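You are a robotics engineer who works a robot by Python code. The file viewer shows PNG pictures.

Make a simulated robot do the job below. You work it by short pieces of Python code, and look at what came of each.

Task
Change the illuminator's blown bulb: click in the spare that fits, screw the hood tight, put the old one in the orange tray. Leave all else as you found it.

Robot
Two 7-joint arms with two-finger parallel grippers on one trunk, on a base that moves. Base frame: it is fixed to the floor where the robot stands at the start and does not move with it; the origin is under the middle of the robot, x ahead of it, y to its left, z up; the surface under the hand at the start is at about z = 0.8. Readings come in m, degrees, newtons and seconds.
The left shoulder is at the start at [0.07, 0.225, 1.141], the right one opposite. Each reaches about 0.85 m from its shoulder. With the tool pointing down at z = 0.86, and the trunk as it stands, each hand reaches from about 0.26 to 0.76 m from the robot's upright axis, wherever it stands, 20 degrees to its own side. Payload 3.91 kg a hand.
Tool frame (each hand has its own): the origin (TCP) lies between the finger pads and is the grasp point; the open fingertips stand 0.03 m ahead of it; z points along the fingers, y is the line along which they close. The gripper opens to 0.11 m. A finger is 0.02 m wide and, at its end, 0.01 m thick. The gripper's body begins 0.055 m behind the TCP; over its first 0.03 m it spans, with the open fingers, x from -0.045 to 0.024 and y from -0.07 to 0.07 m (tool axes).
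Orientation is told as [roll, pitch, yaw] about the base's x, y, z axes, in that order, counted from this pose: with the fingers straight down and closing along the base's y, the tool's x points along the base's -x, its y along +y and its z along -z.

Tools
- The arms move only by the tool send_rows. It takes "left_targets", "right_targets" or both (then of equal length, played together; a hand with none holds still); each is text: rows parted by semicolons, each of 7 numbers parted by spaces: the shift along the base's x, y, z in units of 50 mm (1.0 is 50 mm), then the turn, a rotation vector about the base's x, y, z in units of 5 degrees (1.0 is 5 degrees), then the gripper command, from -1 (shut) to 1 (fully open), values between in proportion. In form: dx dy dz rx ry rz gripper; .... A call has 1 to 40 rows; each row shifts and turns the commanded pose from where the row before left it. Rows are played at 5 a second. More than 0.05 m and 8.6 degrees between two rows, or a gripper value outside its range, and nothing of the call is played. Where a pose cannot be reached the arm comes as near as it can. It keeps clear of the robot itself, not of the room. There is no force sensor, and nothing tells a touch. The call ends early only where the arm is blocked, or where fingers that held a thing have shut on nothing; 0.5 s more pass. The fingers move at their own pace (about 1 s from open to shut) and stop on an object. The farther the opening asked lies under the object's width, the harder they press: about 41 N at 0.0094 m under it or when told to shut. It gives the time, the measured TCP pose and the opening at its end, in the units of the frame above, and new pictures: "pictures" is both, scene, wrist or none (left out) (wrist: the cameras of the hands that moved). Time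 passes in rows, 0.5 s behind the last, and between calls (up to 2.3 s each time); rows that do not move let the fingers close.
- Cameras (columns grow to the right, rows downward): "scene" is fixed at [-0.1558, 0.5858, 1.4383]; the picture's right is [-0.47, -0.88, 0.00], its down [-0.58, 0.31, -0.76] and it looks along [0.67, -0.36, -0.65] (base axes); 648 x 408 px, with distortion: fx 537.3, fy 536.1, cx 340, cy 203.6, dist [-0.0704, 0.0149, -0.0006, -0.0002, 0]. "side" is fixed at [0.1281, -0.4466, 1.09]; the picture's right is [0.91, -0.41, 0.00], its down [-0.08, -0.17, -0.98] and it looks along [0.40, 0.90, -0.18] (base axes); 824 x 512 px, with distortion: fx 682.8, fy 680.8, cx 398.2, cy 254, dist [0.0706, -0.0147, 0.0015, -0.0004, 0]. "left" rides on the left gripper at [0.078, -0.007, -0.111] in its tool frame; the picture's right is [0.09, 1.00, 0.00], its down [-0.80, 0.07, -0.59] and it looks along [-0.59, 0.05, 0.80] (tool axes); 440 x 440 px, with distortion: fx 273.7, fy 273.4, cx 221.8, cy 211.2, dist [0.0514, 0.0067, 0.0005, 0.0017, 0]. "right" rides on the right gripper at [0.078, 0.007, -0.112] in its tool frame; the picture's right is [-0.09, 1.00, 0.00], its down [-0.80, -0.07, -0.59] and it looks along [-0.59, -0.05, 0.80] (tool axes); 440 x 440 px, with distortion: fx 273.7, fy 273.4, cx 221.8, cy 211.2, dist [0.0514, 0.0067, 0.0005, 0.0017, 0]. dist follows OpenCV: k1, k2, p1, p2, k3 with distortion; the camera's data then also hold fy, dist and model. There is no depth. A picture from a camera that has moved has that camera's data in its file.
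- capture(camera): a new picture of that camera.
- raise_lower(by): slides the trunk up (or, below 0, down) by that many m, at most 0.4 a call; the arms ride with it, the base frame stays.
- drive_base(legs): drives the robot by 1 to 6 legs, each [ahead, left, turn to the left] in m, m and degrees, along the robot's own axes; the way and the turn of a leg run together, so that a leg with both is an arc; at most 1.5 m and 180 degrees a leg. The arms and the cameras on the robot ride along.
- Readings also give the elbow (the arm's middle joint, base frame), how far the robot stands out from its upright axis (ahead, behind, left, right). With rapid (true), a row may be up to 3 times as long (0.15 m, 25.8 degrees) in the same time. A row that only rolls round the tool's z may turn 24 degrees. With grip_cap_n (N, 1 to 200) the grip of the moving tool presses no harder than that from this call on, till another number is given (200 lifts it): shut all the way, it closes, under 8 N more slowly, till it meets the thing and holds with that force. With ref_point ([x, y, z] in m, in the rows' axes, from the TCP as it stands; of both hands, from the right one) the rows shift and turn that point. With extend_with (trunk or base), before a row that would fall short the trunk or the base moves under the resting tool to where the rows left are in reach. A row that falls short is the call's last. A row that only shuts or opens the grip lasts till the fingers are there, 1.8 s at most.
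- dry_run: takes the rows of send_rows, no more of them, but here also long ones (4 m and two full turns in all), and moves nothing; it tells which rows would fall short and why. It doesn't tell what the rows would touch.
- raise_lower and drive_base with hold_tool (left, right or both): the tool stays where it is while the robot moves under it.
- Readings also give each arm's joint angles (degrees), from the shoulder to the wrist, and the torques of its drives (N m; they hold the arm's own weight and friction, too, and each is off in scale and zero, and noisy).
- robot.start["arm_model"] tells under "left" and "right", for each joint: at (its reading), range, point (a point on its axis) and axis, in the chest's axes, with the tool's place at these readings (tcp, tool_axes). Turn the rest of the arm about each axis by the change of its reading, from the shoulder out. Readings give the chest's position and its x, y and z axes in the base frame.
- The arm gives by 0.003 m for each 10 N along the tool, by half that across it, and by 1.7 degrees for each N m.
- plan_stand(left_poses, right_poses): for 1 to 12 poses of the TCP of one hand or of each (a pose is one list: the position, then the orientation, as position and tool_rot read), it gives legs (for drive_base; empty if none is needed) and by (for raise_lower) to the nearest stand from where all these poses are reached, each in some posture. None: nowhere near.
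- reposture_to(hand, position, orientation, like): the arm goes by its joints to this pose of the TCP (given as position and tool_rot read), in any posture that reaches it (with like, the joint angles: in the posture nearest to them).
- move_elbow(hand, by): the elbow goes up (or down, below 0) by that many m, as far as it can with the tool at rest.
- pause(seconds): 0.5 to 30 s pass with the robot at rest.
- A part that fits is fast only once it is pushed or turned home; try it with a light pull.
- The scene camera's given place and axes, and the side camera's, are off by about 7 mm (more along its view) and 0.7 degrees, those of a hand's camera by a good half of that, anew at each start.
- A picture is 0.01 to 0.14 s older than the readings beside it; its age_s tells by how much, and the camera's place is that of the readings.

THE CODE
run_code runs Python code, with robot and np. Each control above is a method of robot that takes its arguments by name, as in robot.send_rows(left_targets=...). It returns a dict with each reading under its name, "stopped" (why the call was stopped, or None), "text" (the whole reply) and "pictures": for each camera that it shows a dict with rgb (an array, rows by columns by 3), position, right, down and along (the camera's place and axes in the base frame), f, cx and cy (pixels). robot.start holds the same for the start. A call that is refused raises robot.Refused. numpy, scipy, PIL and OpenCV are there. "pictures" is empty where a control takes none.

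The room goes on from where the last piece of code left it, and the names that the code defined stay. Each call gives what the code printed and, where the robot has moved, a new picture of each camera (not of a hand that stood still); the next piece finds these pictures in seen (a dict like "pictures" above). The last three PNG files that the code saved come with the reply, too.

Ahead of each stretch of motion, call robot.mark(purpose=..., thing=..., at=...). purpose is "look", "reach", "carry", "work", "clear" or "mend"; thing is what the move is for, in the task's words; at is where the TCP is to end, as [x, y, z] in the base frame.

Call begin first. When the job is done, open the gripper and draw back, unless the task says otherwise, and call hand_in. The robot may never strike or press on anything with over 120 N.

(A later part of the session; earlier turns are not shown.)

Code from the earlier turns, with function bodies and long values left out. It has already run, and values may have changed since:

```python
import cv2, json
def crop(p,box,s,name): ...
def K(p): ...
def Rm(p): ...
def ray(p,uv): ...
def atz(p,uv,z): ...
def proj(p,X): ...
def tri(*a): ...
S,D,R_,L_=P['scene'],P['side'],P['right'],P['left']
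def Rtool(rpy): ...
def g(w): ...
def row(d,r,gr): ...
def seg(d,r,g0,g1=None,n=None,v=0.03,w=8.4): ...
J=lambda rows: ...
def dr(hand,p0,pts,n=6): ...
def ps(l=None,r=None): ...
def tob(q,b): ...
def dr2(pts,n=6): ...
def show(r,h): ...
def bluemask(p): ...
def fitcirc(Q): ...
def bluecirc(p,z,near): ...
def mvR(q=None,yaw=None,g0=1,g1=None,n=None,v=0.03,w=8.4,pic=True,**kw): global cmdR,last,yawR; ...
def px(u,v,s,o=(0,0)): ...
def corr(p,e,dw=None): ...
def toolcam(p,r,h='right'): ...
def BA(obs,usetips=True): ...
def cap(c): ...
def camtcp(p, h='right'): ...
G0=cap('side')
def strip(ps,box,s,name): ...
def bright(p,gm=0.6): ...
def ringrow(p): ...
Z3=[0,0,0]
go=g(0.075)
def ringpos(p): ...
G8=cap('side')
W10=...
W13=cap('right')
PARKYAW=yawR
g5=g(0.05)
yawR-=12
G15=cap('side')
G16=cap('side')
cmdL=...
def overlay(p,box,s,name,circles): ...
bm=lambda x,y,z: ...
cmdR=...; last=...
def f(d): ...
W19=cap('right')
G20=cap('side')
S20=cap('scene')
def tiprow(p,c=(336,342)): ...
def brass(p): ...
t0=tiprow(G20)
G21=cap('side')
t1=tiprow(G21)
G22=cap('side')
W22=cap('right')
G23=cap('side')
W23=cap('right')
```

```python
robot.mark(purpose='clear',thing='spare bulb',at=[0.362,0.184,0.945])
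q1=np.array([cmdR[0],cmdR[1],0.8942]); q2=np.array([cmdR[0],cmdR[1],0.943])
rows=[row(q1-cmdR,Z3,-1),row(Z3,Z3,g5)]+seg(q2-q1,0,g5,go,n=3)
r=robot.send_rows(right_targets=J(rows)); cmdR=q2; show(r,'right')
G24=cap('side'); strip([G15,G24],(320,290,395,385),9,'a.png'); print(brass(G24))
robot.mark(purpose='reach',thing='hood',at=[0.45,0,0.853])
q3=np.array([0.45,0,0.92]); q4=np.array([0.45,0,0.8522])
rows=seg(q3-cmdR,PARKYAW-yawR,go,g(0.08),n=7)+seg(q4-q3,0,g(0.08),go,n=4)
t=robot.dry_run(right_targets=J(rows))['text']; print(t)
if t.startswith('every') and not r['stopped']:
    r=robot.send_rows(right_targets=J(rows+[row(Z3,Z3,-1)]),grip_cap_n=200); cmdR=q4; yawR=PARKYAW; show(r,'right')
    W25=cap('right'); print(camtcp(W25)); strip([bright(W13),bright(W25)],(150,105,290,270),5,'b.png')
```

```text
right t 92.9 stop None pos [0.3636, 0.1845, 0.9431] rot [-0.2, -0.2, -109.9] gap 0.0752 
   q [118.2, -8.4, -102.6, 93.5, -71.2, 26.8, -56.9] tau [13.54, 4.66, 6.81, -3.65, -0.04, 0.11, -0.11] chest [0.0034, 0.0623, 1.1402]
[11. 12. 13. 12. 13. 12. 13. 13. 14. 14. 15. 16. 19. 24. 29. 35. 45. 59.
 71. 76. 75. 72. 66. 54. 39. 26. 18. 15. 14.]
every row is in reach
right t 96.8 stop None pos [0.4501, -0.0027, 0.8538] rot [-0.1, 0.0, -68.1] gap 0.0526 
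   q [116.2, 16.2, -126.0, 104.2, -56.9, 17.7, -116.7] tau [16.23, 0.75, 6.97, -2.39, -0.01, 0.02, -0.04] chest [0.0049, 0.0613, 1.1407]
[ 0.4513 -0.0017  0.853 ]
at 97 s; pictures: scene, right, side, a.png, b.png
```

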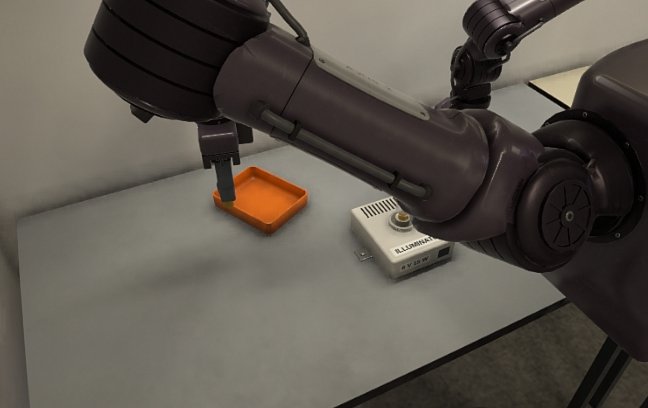

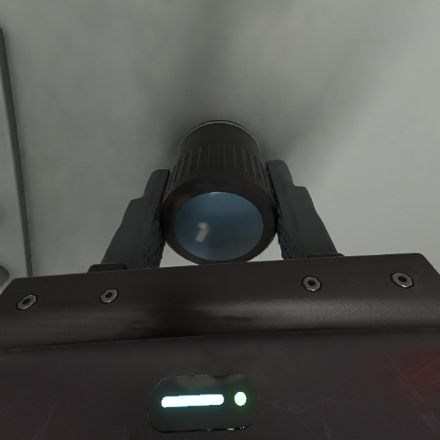

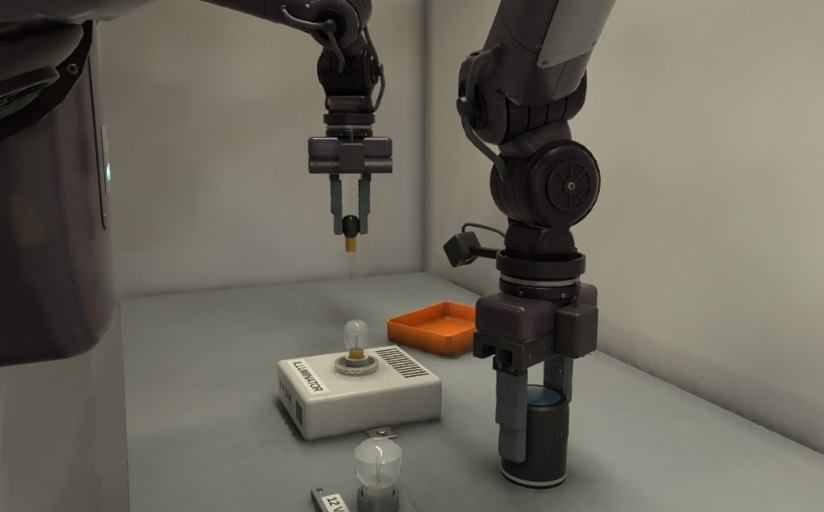

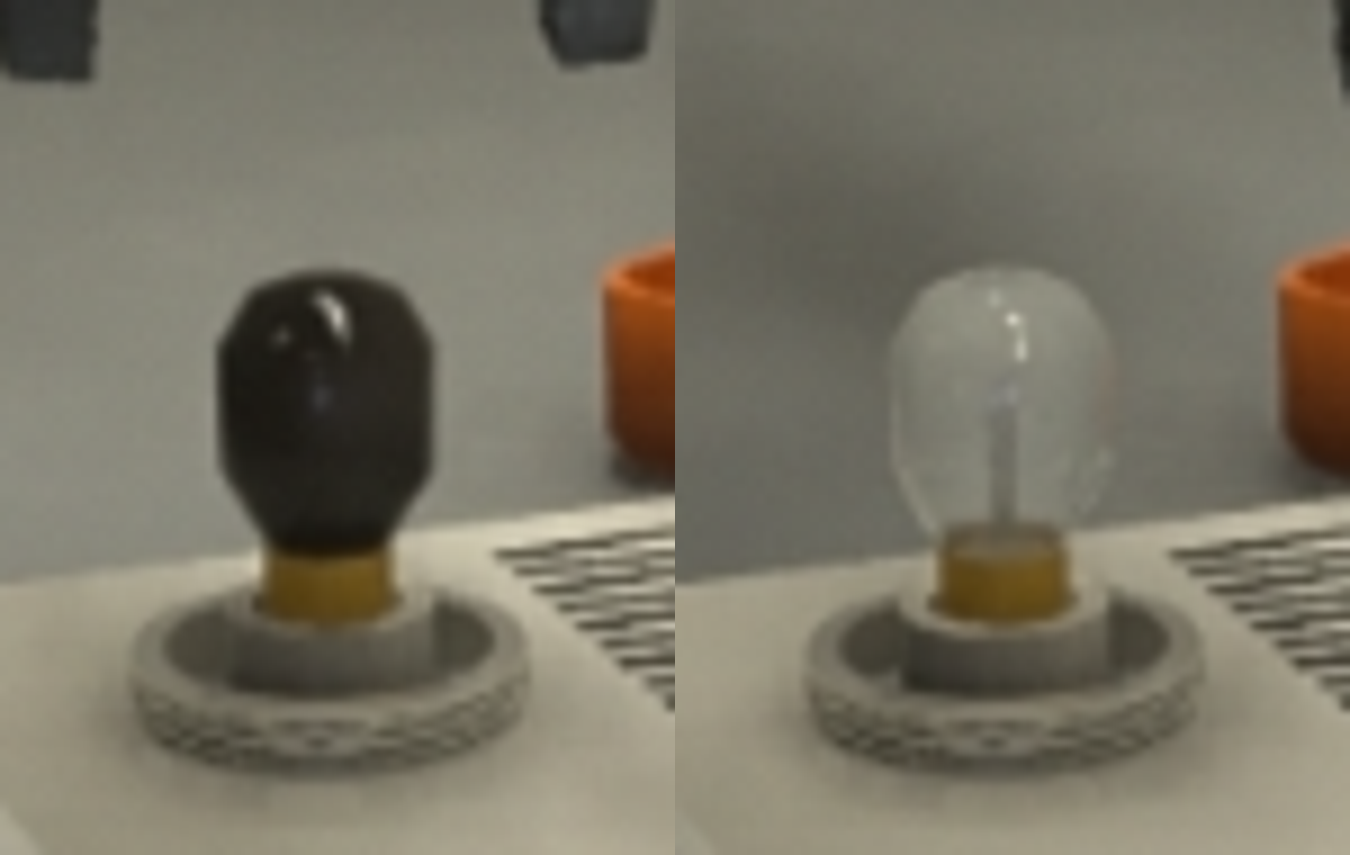

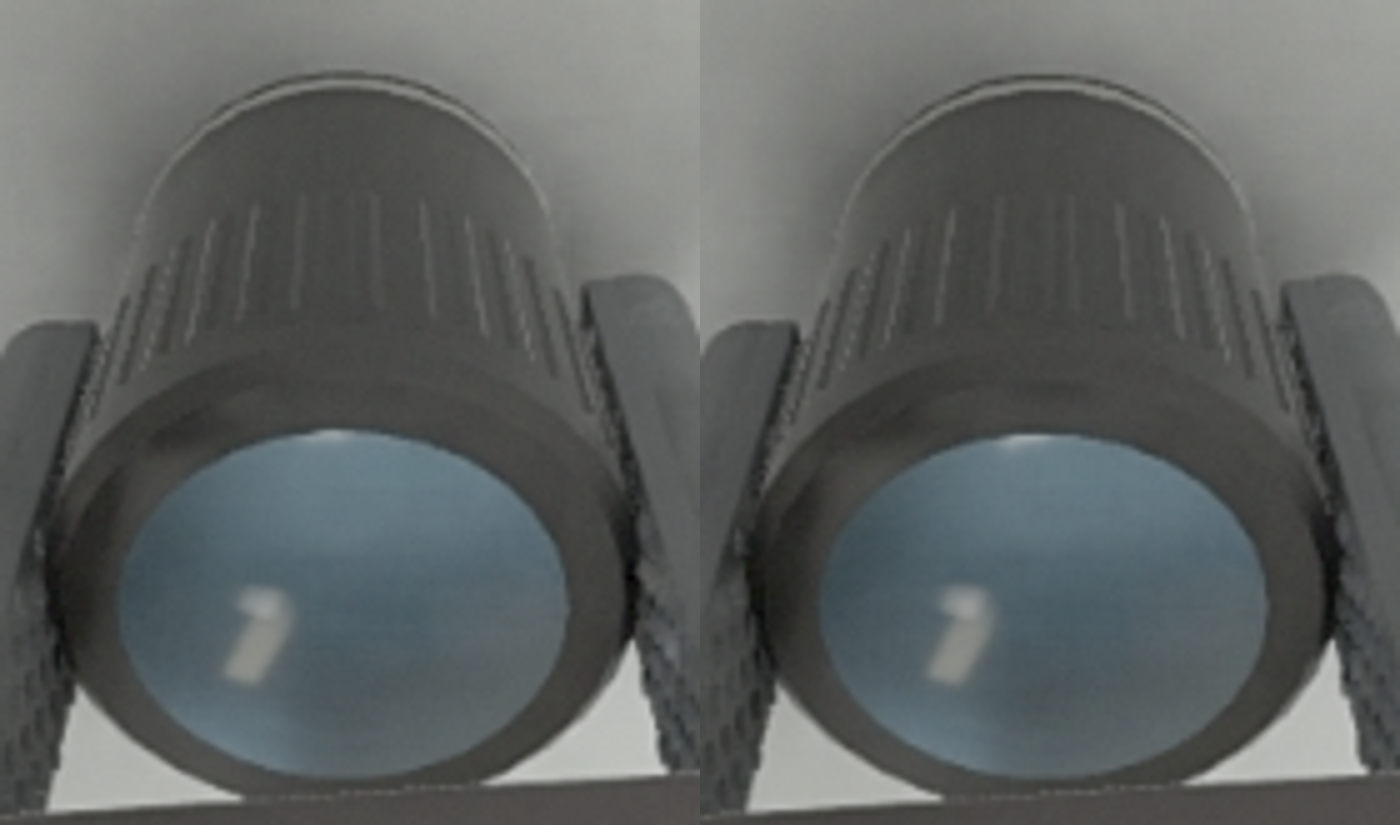

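```python
robot.mark(purpose='carry',thing='hood',at=[0.362,0.184,0.899])
HX=np.array([0.3612,0.1856])
pts=[(np.array([0.45,0,0.885]),0,2),(np.array([0.43,0.04,0.955]),24,3),(np.r_[HX,0.967],42,6),(np.r_[HX,0.958],0,1),(np.r_[HX,0.905],0,5)]
rows=[];p=cmdR.copy()
for q,a,n in pts: rows+=seg(q-p,a,-1,n=n); p=q
t=robot.dry_run(right_targets=J(rows))['text']; print(t)
if t.startswith('every'):
    r=robot.send_rows(right_targets=J(rows)); cmdR=p.copy(); yawR+=66; show(r,'right')
    G26=cap('side'); W26=cap('right'); print(camtcp(W26),ringpos(G26))
    strip([G8,G26],(310,280,405,390),7,'a.png'); strip([W10,W26],(90,0,350,200),3,'b.png')
    def edges(p,rr=(350,358)):
        a=p['rgb'][rr[0]:rr[1],320:395].astype(float).mean((0,2)); return a[6:15].round(0),a[59:68].round(0)
    print(edges(G8),edges(G26))
```

```text
every row is in reach
right t 100.6 stop None pos [0.3624, 0.184, 0.9065] rot [-0.1, 0.0, -1.9] gap 0.0526 
   q [126.8, -13.0, -116.0, 97.3, -50.6, 31.1, -155.0] tau [12.81, 7.32, 5.71, -4.12, 0.1, -0.05, -0.08] chest [0.0037, 0.0623, 1.1407]
[0.3611 0.1844 0.9055] 361.75
(array([135., 135., 136., 129.,  68.,  35.,  29.,  25.,  23.]), array([ 33.,  36.,  44.,  70., 120., 120., 115., 121., 123.])) (array([117., 119., 118.,  86.,  46.,  32.,  26.,  23.,  22.]), array([ 45.,  57.,  79., 107., 114., 114., 111., 117., 119.]))
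at 101 s; pictures: scene, right, side, a.png, b.png
```

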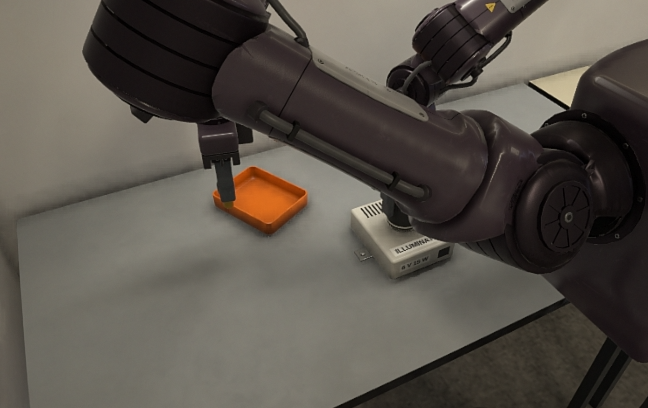

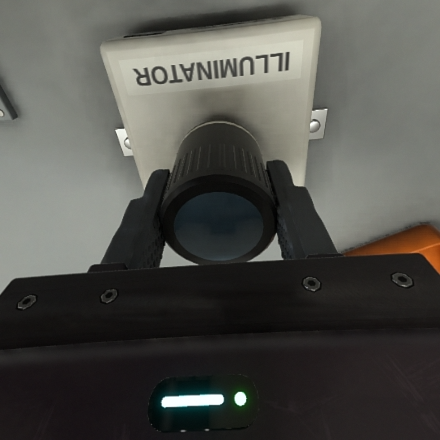

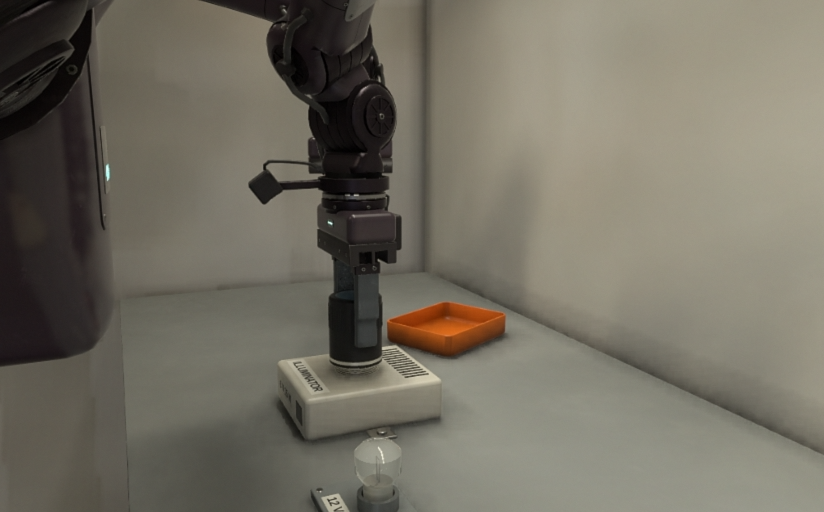

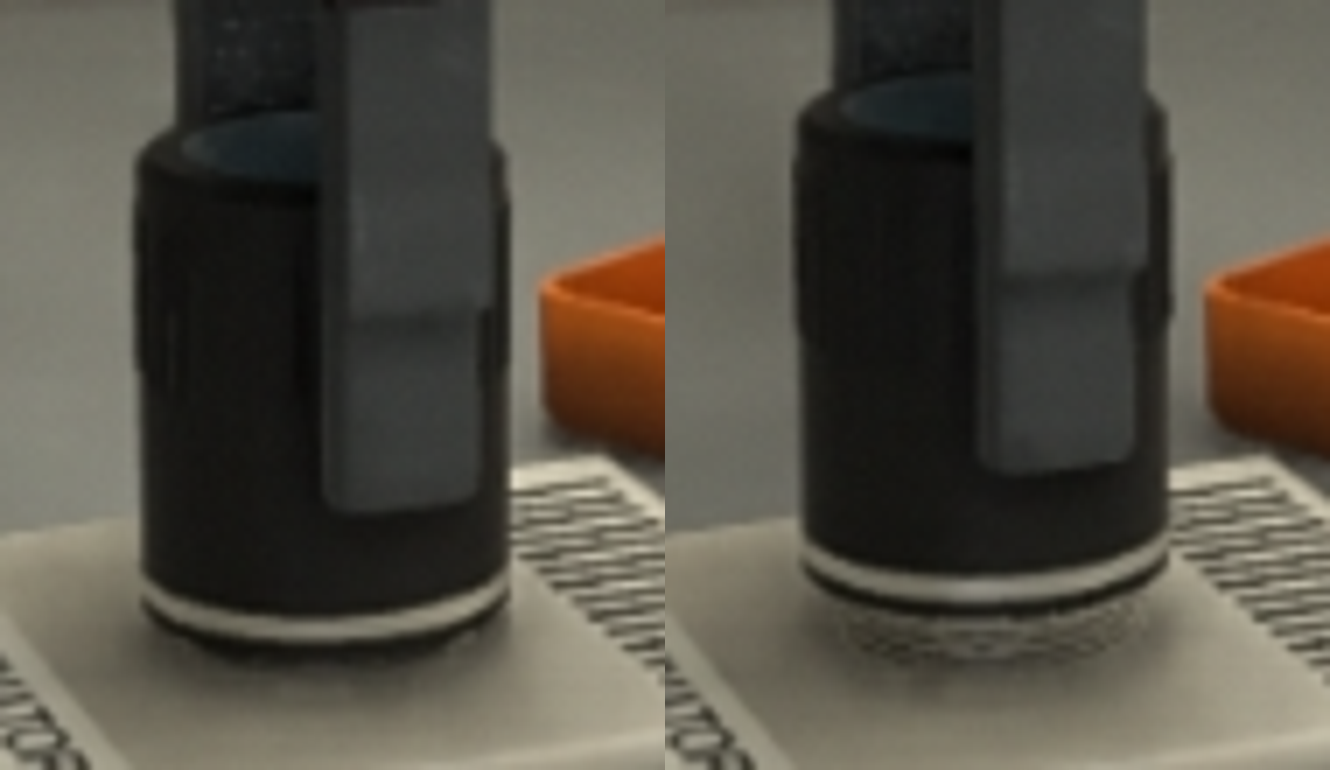

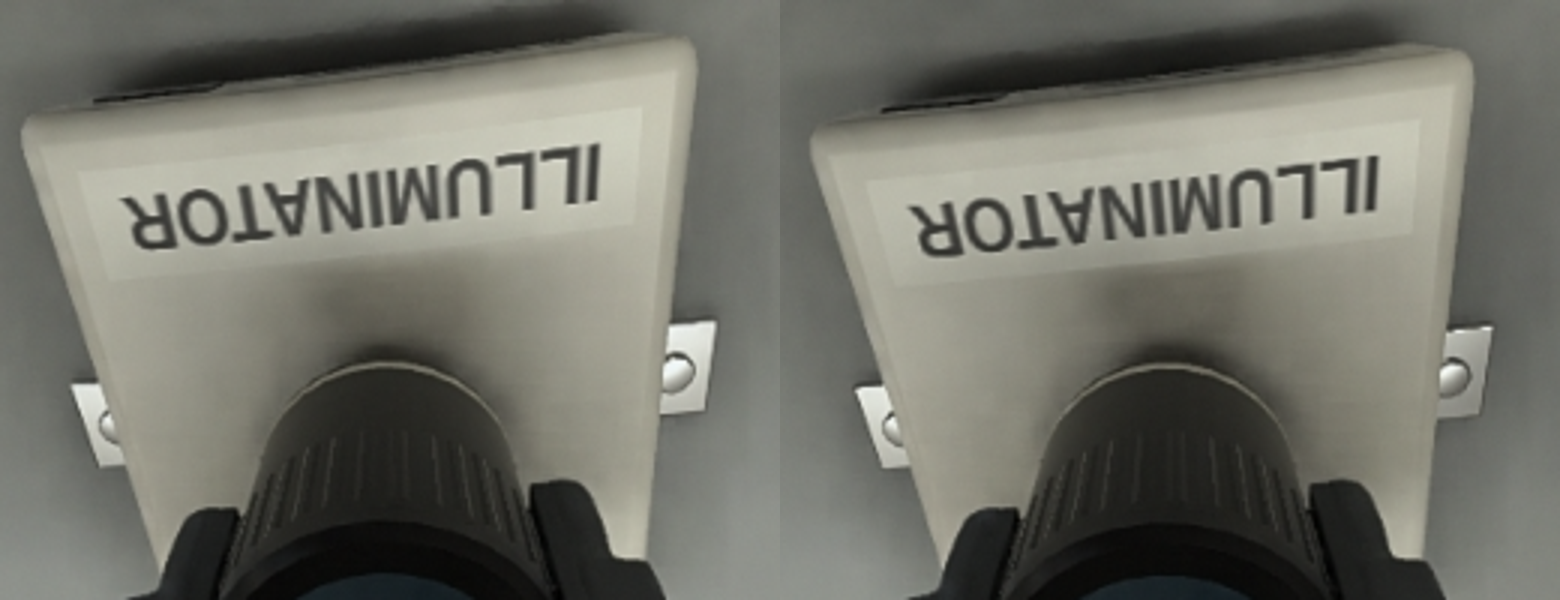

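```python
r=mvR([0.3619,0.1853,0.8972],g0=-1,n=4,pic=False)
G27=cap('side'); W27=cap('right'); print(camtcp(W27),ringpos(G27),edges(G27))
if ringpos(G27)>365.5:
    robot.mark(purpose='work',thing='hood',at=[0.362,0.184,0.895])
    rows=seg([0,0,-0.0012],-48,-1,n=6)+seg(Z3,-270,-1,w=15)
    r=robot.send_rows(right_targets=J(rows)); cmdR=cmdR+[0,0,-0.0012]; yawR-=318; show(r,'right')
G28=cap('side'); W28=cap('right'); print(camtcp(W28),ringpos(G28),edges(G28))
strip([G0,G27,G28],(310,280,405,390),5,'a.png'); strip([bright(W27),bright(W28)],(150,105,290,270),5,'b.png')
```

```text
right t 101.5 stop None pos [0.3626, 0.1834, 0.9008] rot [0.0, 0.0, -1.9] gap 0.0526 
   q [126.1, -13.3, -116.5, 97.0, -50.2, 30.5, -155.1] tau [11.43, 5.88, 4.17, -3.32, -0.09, -0.11, -0.09] chest [0.0033, 0.0623, 1.1408]
[0.3618 0.1836 0.9004] 367.24 (array([115., 116., 118., 110.,  62.,  34.,  28.,  25.,  23.]), array([ 35.,  39.,  46.,  70., 111., 113., 108., 114., 116.]))
right t 106.7 stop None pos [0.3619, 0.1839, 0.8989] rot [0.0, 0.1, 40.2] gap 0.0526 
   q [111.1, -9.2, -104.2, 92.9, -71.3, 19.9, 152.6] tau [12.8, 4.17, 6.68, -2.59, 0.27, -0.48, -0.03] chest [0.0041, 0.0612, 1.1398]
[0.362  0.1844 0.8991] 368.53 (array([121., 122., 124., 119.,  64.,  33.,  26.,  24.,  22.]), array([ 30.,  34.,  42.,  67., 107., 108., 105., 112., 114.]))
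at 107 s; pictures: scene, right, side, a.png, b.png
```

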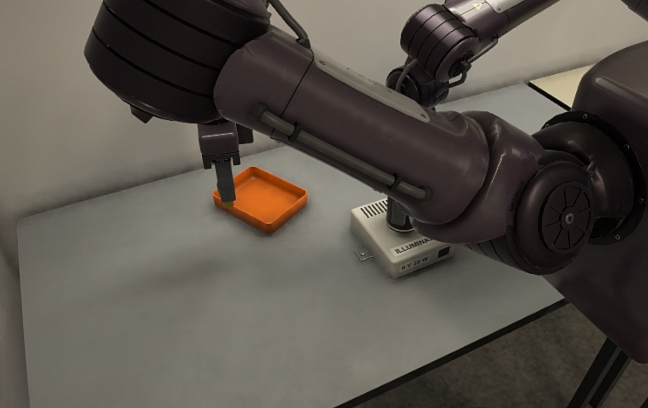

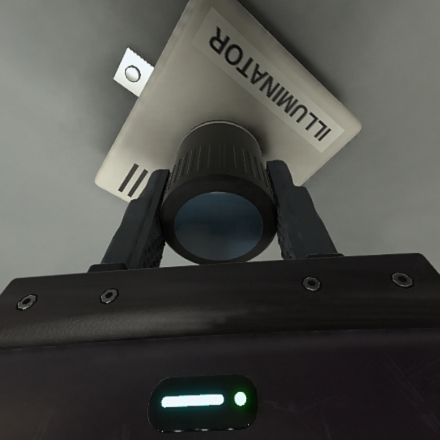

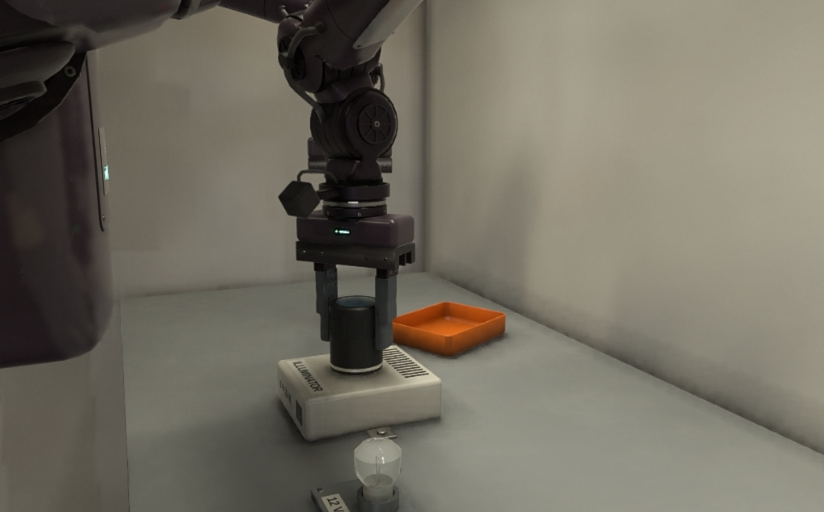

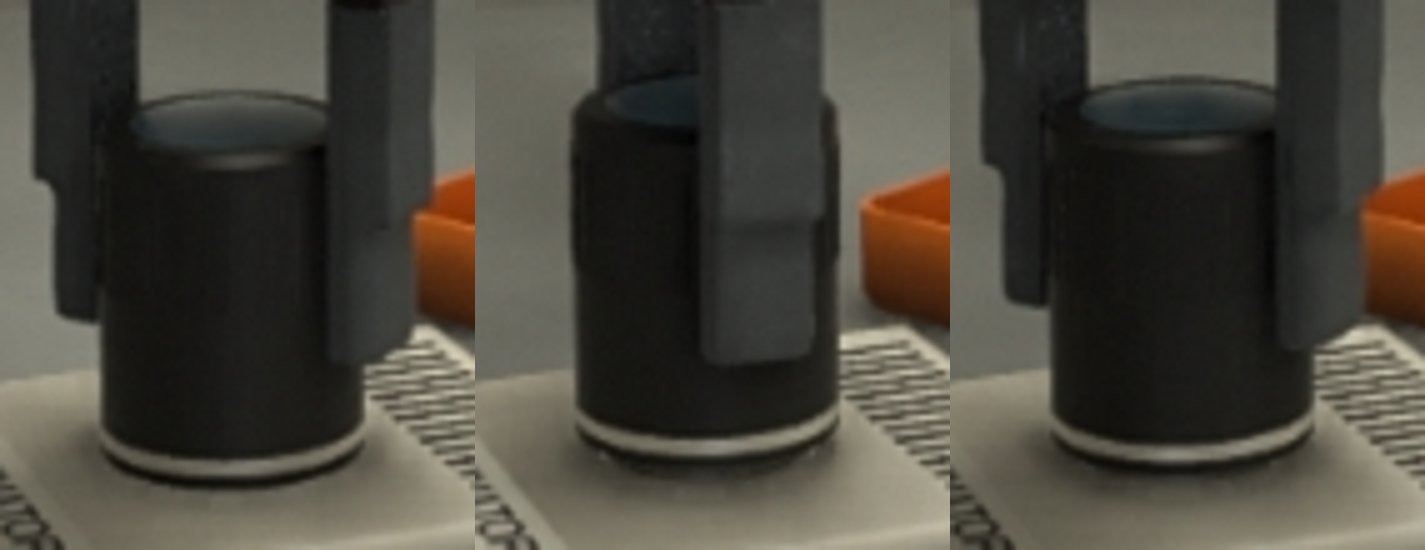

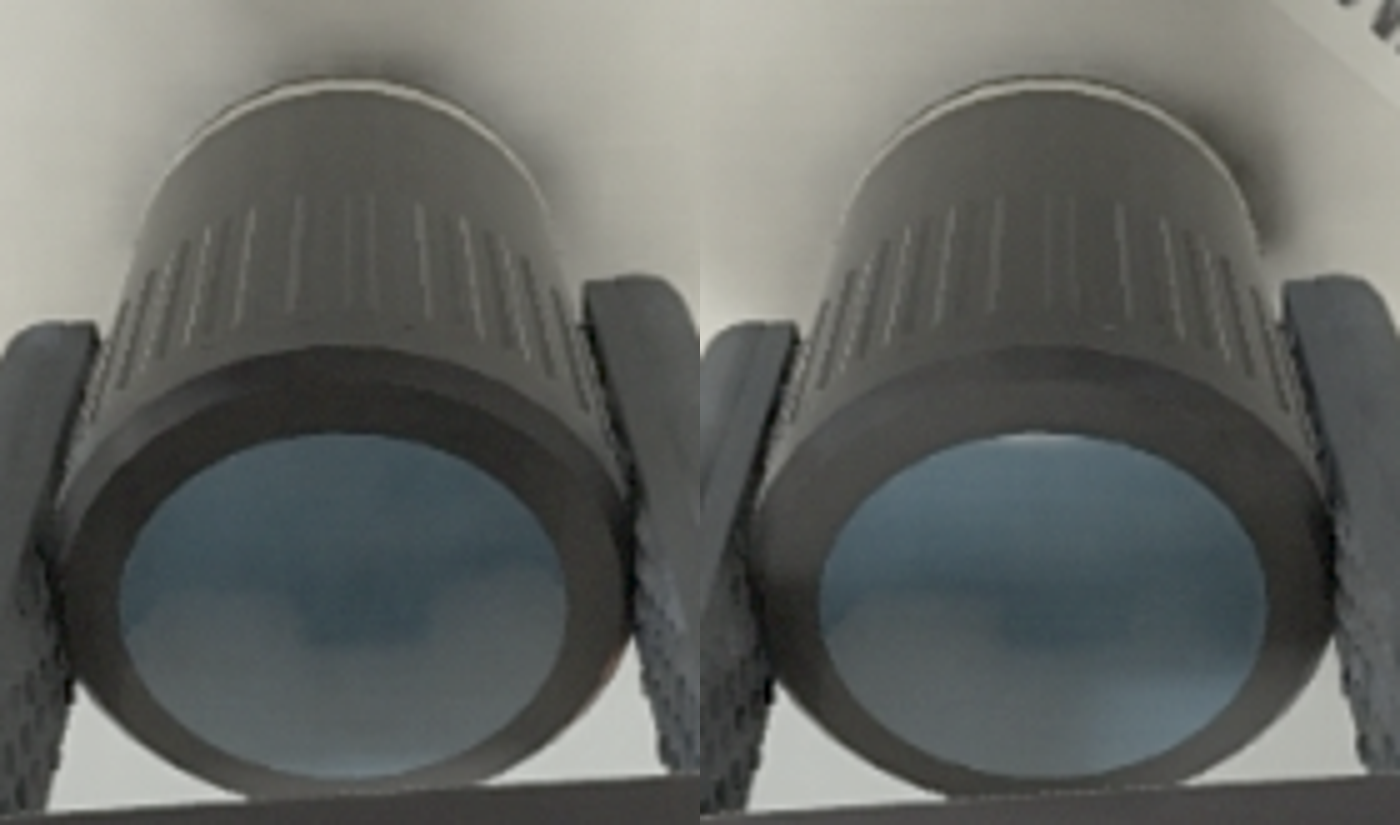

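```python
def stroke(a):
    global cmdR,yawR,last
    rows=[row(Z3,Z3,go)]+seg(Z3,a,go,w=23)+[row(Z3,Z3,-1)]+seg([0,0,-0.0013],-33,-1,n=4)+seg(Z3,-(a-33),-1,w=15)
    r=robot.send_rows(right_targets=J(rows)); cmdR=cmdR+[0,0,-0.0013]; show(r,'right'); last=r
    Gs=cap('side'); print(ringpos(Gs)); return r,Gs
r,G29=stroke(318)
if not r['stopped'] and 369.3<ringpos(G29)<370.1:
    r,G30=stroke(318)
    strip([G0,G29,G30],(310,280,405,390),5,'a.png')
```

```text
right t 116.3 stop None pos [0.3634, 0.1852, 0.8952] rot [-0.2, -0.1, 39.9] gap 0.0529 
   q [108.7, -9.1, -102.8, 92.3, -73.5, 17.5, 152.0] tau [14.3, 4.59, 7.31, -2.09, -0.68, 0.16, -0.12] chest [0.0044, 0.0626, 1.1416]
369.86
right t 126.0 stop None pos [0.3625, 0.1841, 0.8949] rot [-0.2, 0.2, 39.8] gap 0.0535 
   q [109.6, -9.2, -103.8, 92.5, -72.3, 18.4, 152.4] tau [14.15, 4.82, 7.2, -2.09, -0.77, -0.03, -0.02] chest [0.0035, 0.0626, 1.1404]
371.17
at 126 s; pictures: scene, right, side, a.png
```

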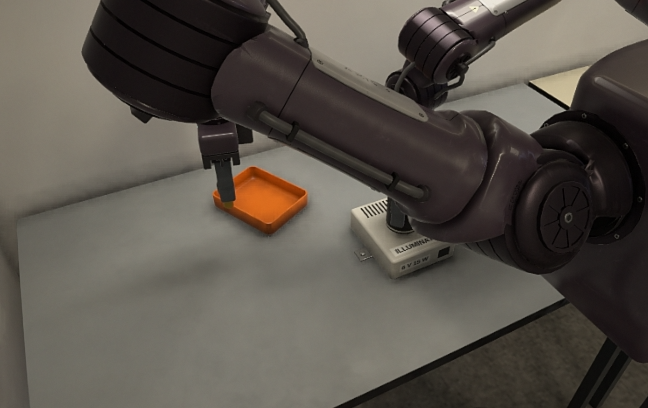

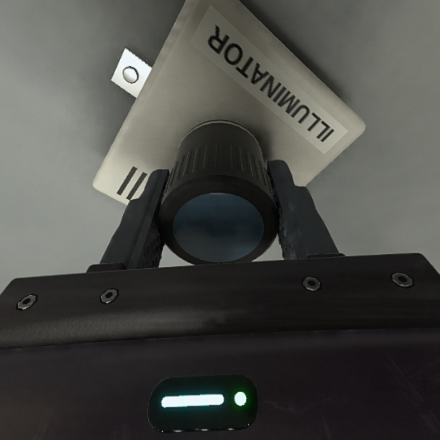

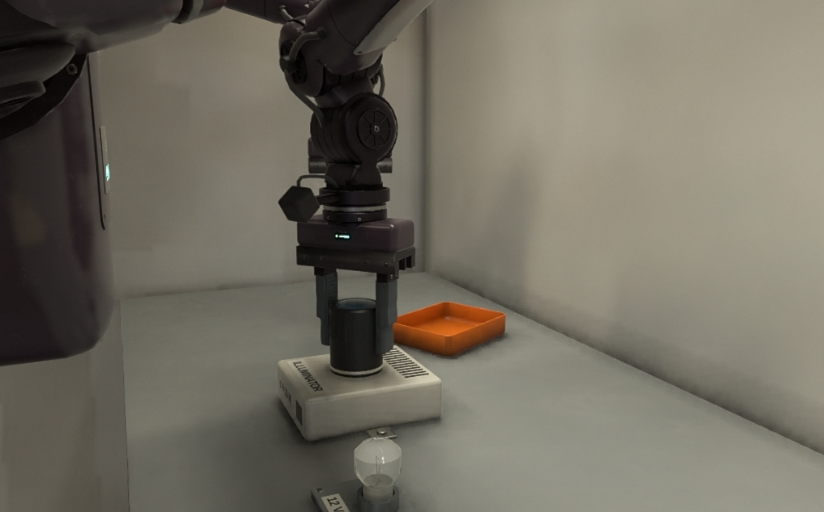

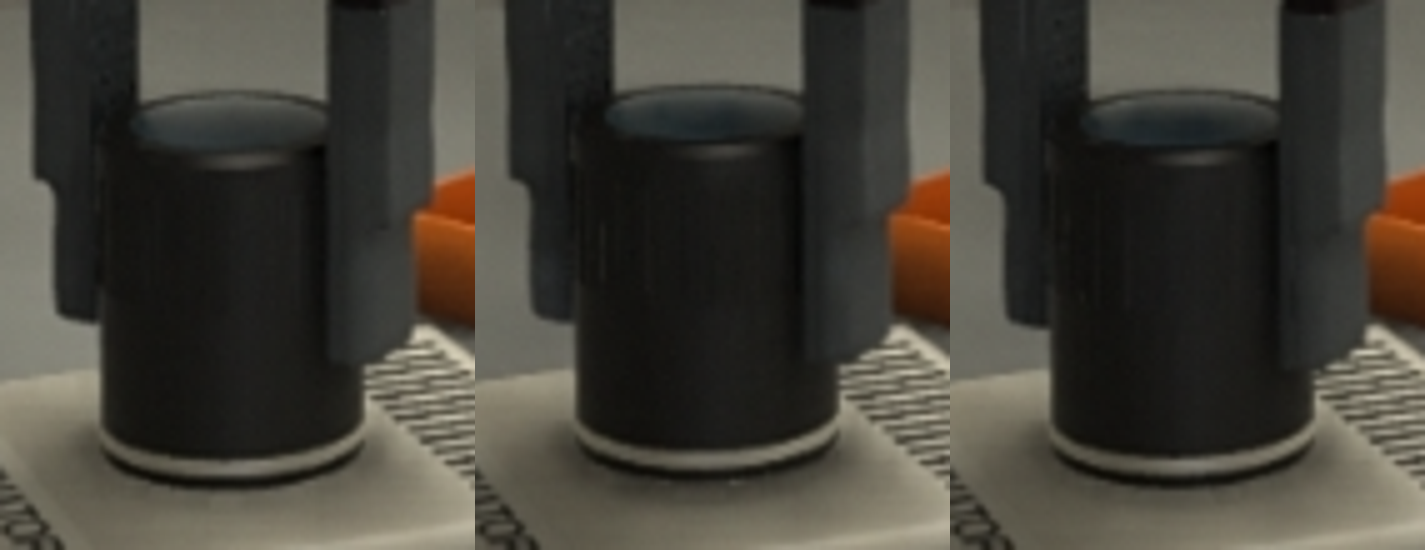

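```python
rows=[row(Z3,Z3,go)]+seg(Z3,200,go,w=23)+[row(Z3,Z3,-1)]
r=robot.send_rows(right_targets=J(rows)); yawR+=200; W31=cap('right')
r=mvR(cmdR+[0,0,-0.0005],yawR-84,g0=-1,pic=False); tot=84
while not r['stopped'] and abs(r['right_joint torques'][6]+0.07)<0.8 and tot<160:
    r=mvR(None,yawR-14,g0=-1,n=2,pic=False); tot+=14
print(tot,yawR)
G32=cap('side'); W32=cap('right'); print(ringpos(G32),ringpos(G0))
strip([G0,G32],(310,280,405,390),7,'a.png'); strip([bright(W31),bright(W32)],(150,105,290,270),5,'b.png')
```

```text
right t 132.4 stop None pos [0.361, 0.1838, 0.8949] rot [0.0, 0.0, 156.0] gap 0.0528 
   q [116.4, -10.6, -109.6, 94.5, -63.2, 23.7, 40.4] tau [13.4, 5.2, 6.06, -4.05, -0.25, -0.28, -0.06] chest [0.0038, 0.0618, 1.1412]
right t 133.1 stop None pos [0.3611, 0.1838, 0.8949] rot [0.0, 0.1, 141.8] gap 0.0528 
   q [114.2, -10.1, -107.7, 93.8, -66.2, 22.0, 53.1] tau [12.81, 4.98, 5.94, -3.61, -0.04, -0.6, 0.02] chest [0.0037, 0.0616, 1.1412]
right t 133.8 stop None pos [0.3611, 0.1839, 0.8948] rot [-0.1, 0.0, 128.2] gap 0.0528 
   q [112.1, -9.7, -105.9, 93.3, -68.9, 20.4, 65.5] tau [12.91, 4.25, 6.16, -3.54, -0.1, -0.51, 0.17] chest [0.0038, 0.0616, 1.1411]
right t 134.5 stop None pos [0.3612, 0.1837, 0.8948] rot [-0.1, 0.1, 114.2] gap 0.0522 
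   q [111.0, -9.4, -104.8, 93.0, -70.5, 19.5, 78.8] tau [13.74, 3.94, 6.89, -3.74, -0.07, -0.52, 0.11] chest [0.0038, 0.062, 1.1392]
right t 135.2 stop None pos [0.3628, 0.1847, 0.8938] rot [-0.1, 0.2, 101.3] gap 0.0535 
   q [111.7, -9.6, -105.8, 93.2, -69.3, 20.1, 92.1] tau [13.4, 4.86, 6.98, -3.64, -0.19, -0.39, 0.93] chest [0.0034, 0.062, 1.1412]
140 -260.0
371.6 371.5
at 135 s; pictures: scene, right, side, a.png, b.png
```

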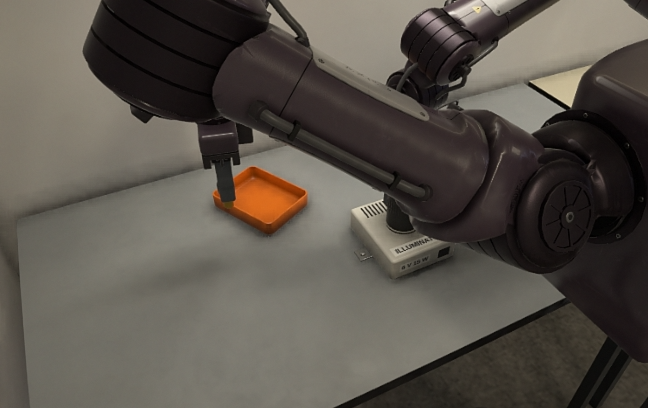

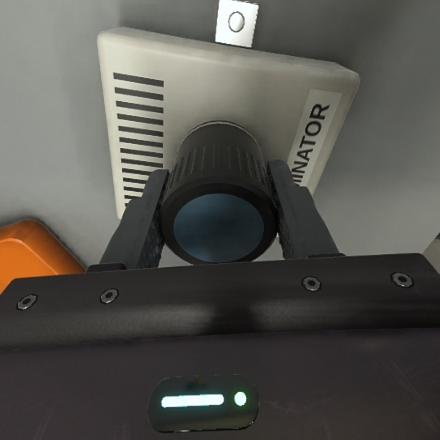

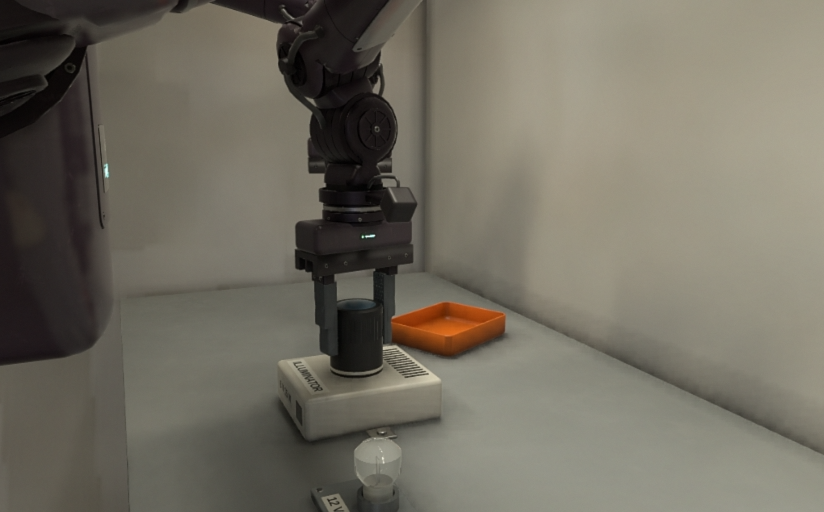

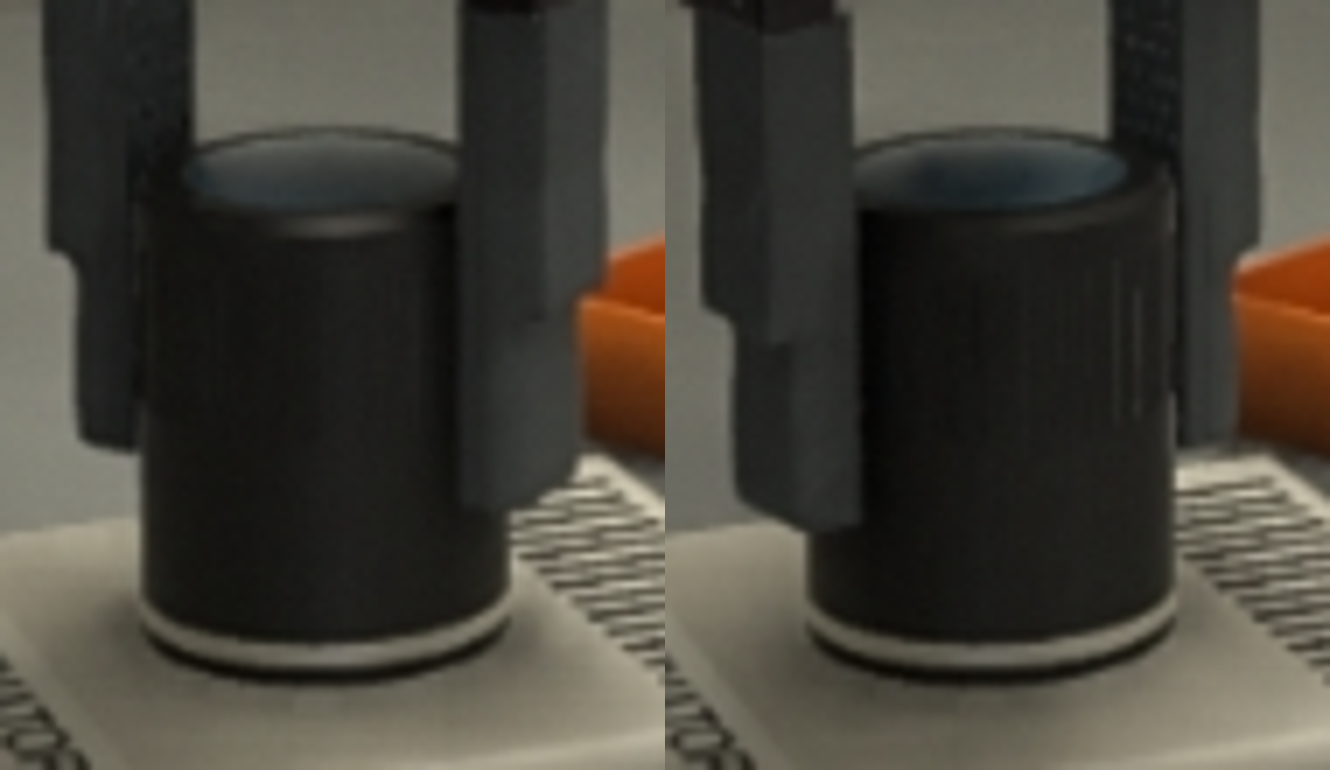

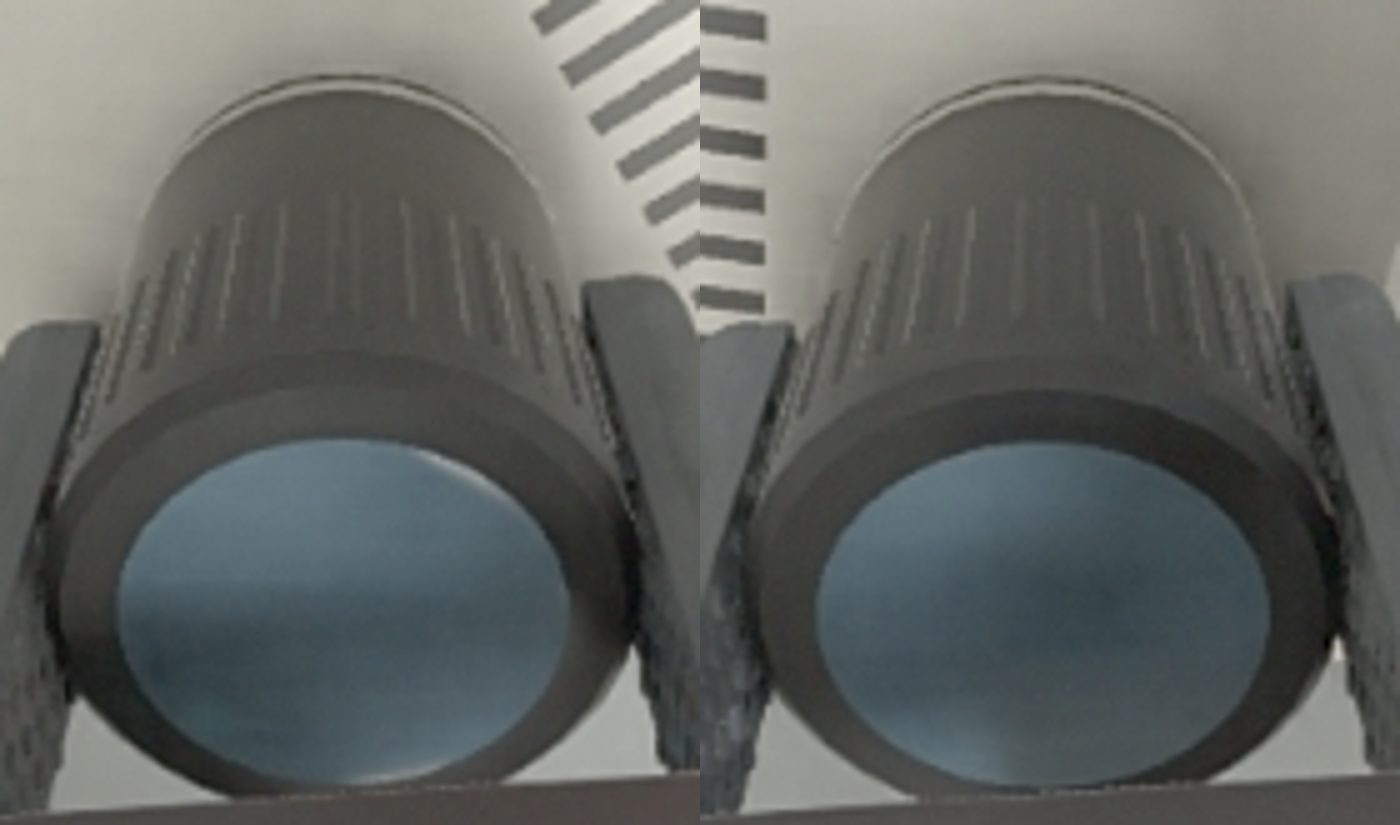

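```python
L5=cap('left')
cs=np.array([atz(L5,u,0.826) for u in [(253,172),(392,98),(420,183),(298,238)]]); print(cs,cs.mean(0))
robot.mark(purpose='clear',thing='hood',at=[0.41,0.0,1.02])
q1=np.array([cmdR[0],cmdR[1],0.962]); q2=np.array([0.41,0.0,1.02])
rows=[row(Z3,Z3,g(0.085))]+seg(q1-cmdR,0,g(0.085),1,n=3)+seg(q2-q1,0,1,n=6)
t=robot.dry_run(right_targets=J(rows))['text']; print(t)
if t.startswith('every'):
    r=robot.send_rows(right_targets=J(rows)); cmdR=q2; show(r,'right')
    G33=cap('side'); print(ringpos(G33),ringpos(D))
    TR=cs.mean(0)[:2]
    q3=np.r_[TR,0.905]; q4=np.r_[TR,0.864]
    rowsL=seg(q3-cmdL,0,-1,n=5)+seg(q4-q3,0,-1,n=3)
    print(robot.dry_run(left_targets=J(rowsL+seg([0,0,-0.012],0,-1,n=3)))['text'])
```

```text
[[0.4713 0.3753 0.826 ]
 [0.5968 0.4256 0.826 ]
 [0.6409 0.3311 0.826 ]
 [0.5162 0.2736 0.826 ]] [0.5563 0.3514 0.826 ]
every row is in reach
right t 138.4 stop None pos [0.4123, -0.001, 1.0215] rot [0.3, 0.2, 99.9] gap 0.1096 
   q [136.6, 22.2, -114.4, 112.0, -69.1, 37.6, 77.4] tau [13.72, 0.92, 6.39, -4.4, -0.12, 0.08, -0.05] chest [0.0035, 0.0624, 1.1401]
371.51 371.39
every row is in reach
at 138 s; pictures: scene, right, side
```

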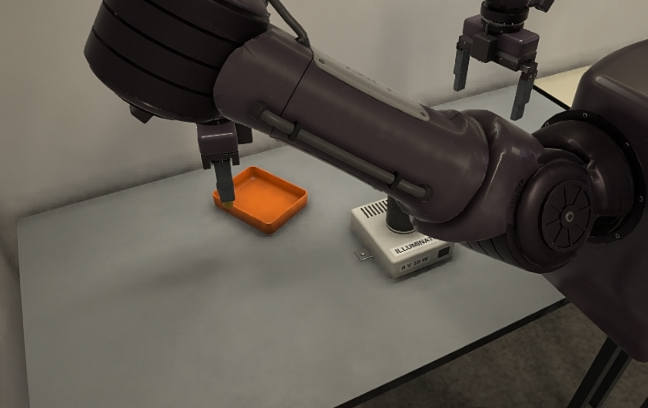

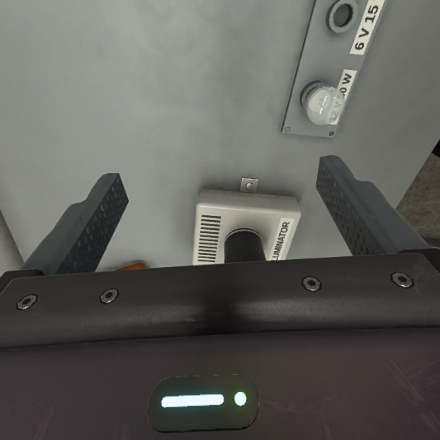

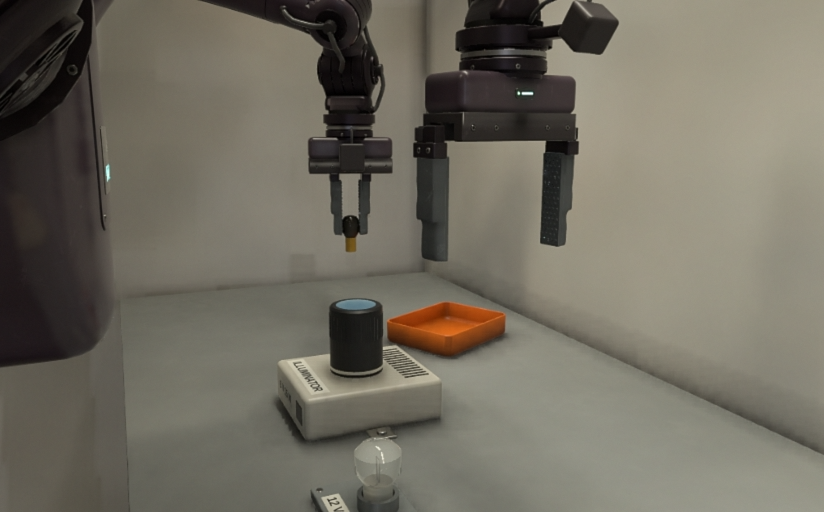

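```python
robot.mark(purpose='carry',thing='blown bulb',at=[float(TR[0]),float(TR[1]),0.856])
r=robot.send_rows(left_targets=J(rowsL),grip_cap_n=18); cmdL=q4.copy(); show(r,'left')
G34=cap('side'); L6=cap('left'); print(camtcp(L6,'left'))
if not r['stopped']:
    r=robot.send_rows(left_targets=J(seg([0,0,-0.0095],0,-1,n=4))); cmdL=cmdL+[0,0,-0.0095]; show(r,'left')
G35=cap('side'); L7=cap('left'); print(camtcp(L7,'left'),cmdL)
strip([G34,G35],(405,265,490,360),8,'a.png'); strip([L6,L7],(160,110,290,270),5,'b.png')
ga=lambda p:cv2.cvtColor(p['rgb'],cv2.COLOR_RGB2GRAY).astype(np.float32)
m=cv2.matchTemplate(ga(G35)[185:260,395:500],ga(G34)[190:240,400:495],cv2.TM_CCOEFF_NORMED); iy,ix=np.unravel_index(m.argmax(),m.shape)
a,b,c=m[iy-1:iy+2,ix]; print('shift px',iy-5+0.5*(a-c)/(a-2*b+c),'expected',np.diff(proj(D,[[*TR,0.945],[*TR,0.9355]]),axis=0))
```

```text
left t 140.6 stop None pos [0.5574, 0.3512, 0.8645] rot [0.0, 0.1, -105.0] gap 0.0233 
   q [-60.0, 146.2, 36.8, 85.0, -56.6, 27.2, 32.7] tau [18.19, 2.41, 6.04, -3.91, -0.02, -0.04, -0.1] chest [0.0059, 0.0602, 1.1396]
[0.5567 0.3519 0.8643]
left t 141.7 stop None pos [0.556, 0.35, 0.8592] rot [-0.1, 0.3, -104.8] gap 0.0233 
   q [-60.9, 146.4, 36.7, 84.7, -56.0, 26.6, 33.0] tau [13.71, 3.18, 5.19, -2.81, 0.67, 0.05, -0.05] chest [0.0028, 0.0609, 1.139]
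[0.556  0.3514 0.8596] [0.5563 0.3514 0.8545]
shift px 4.612863659858704 expected [[-0.0926  6.9729]]
at 142 s; pictures: scene, left, side, a.png, b.png
```

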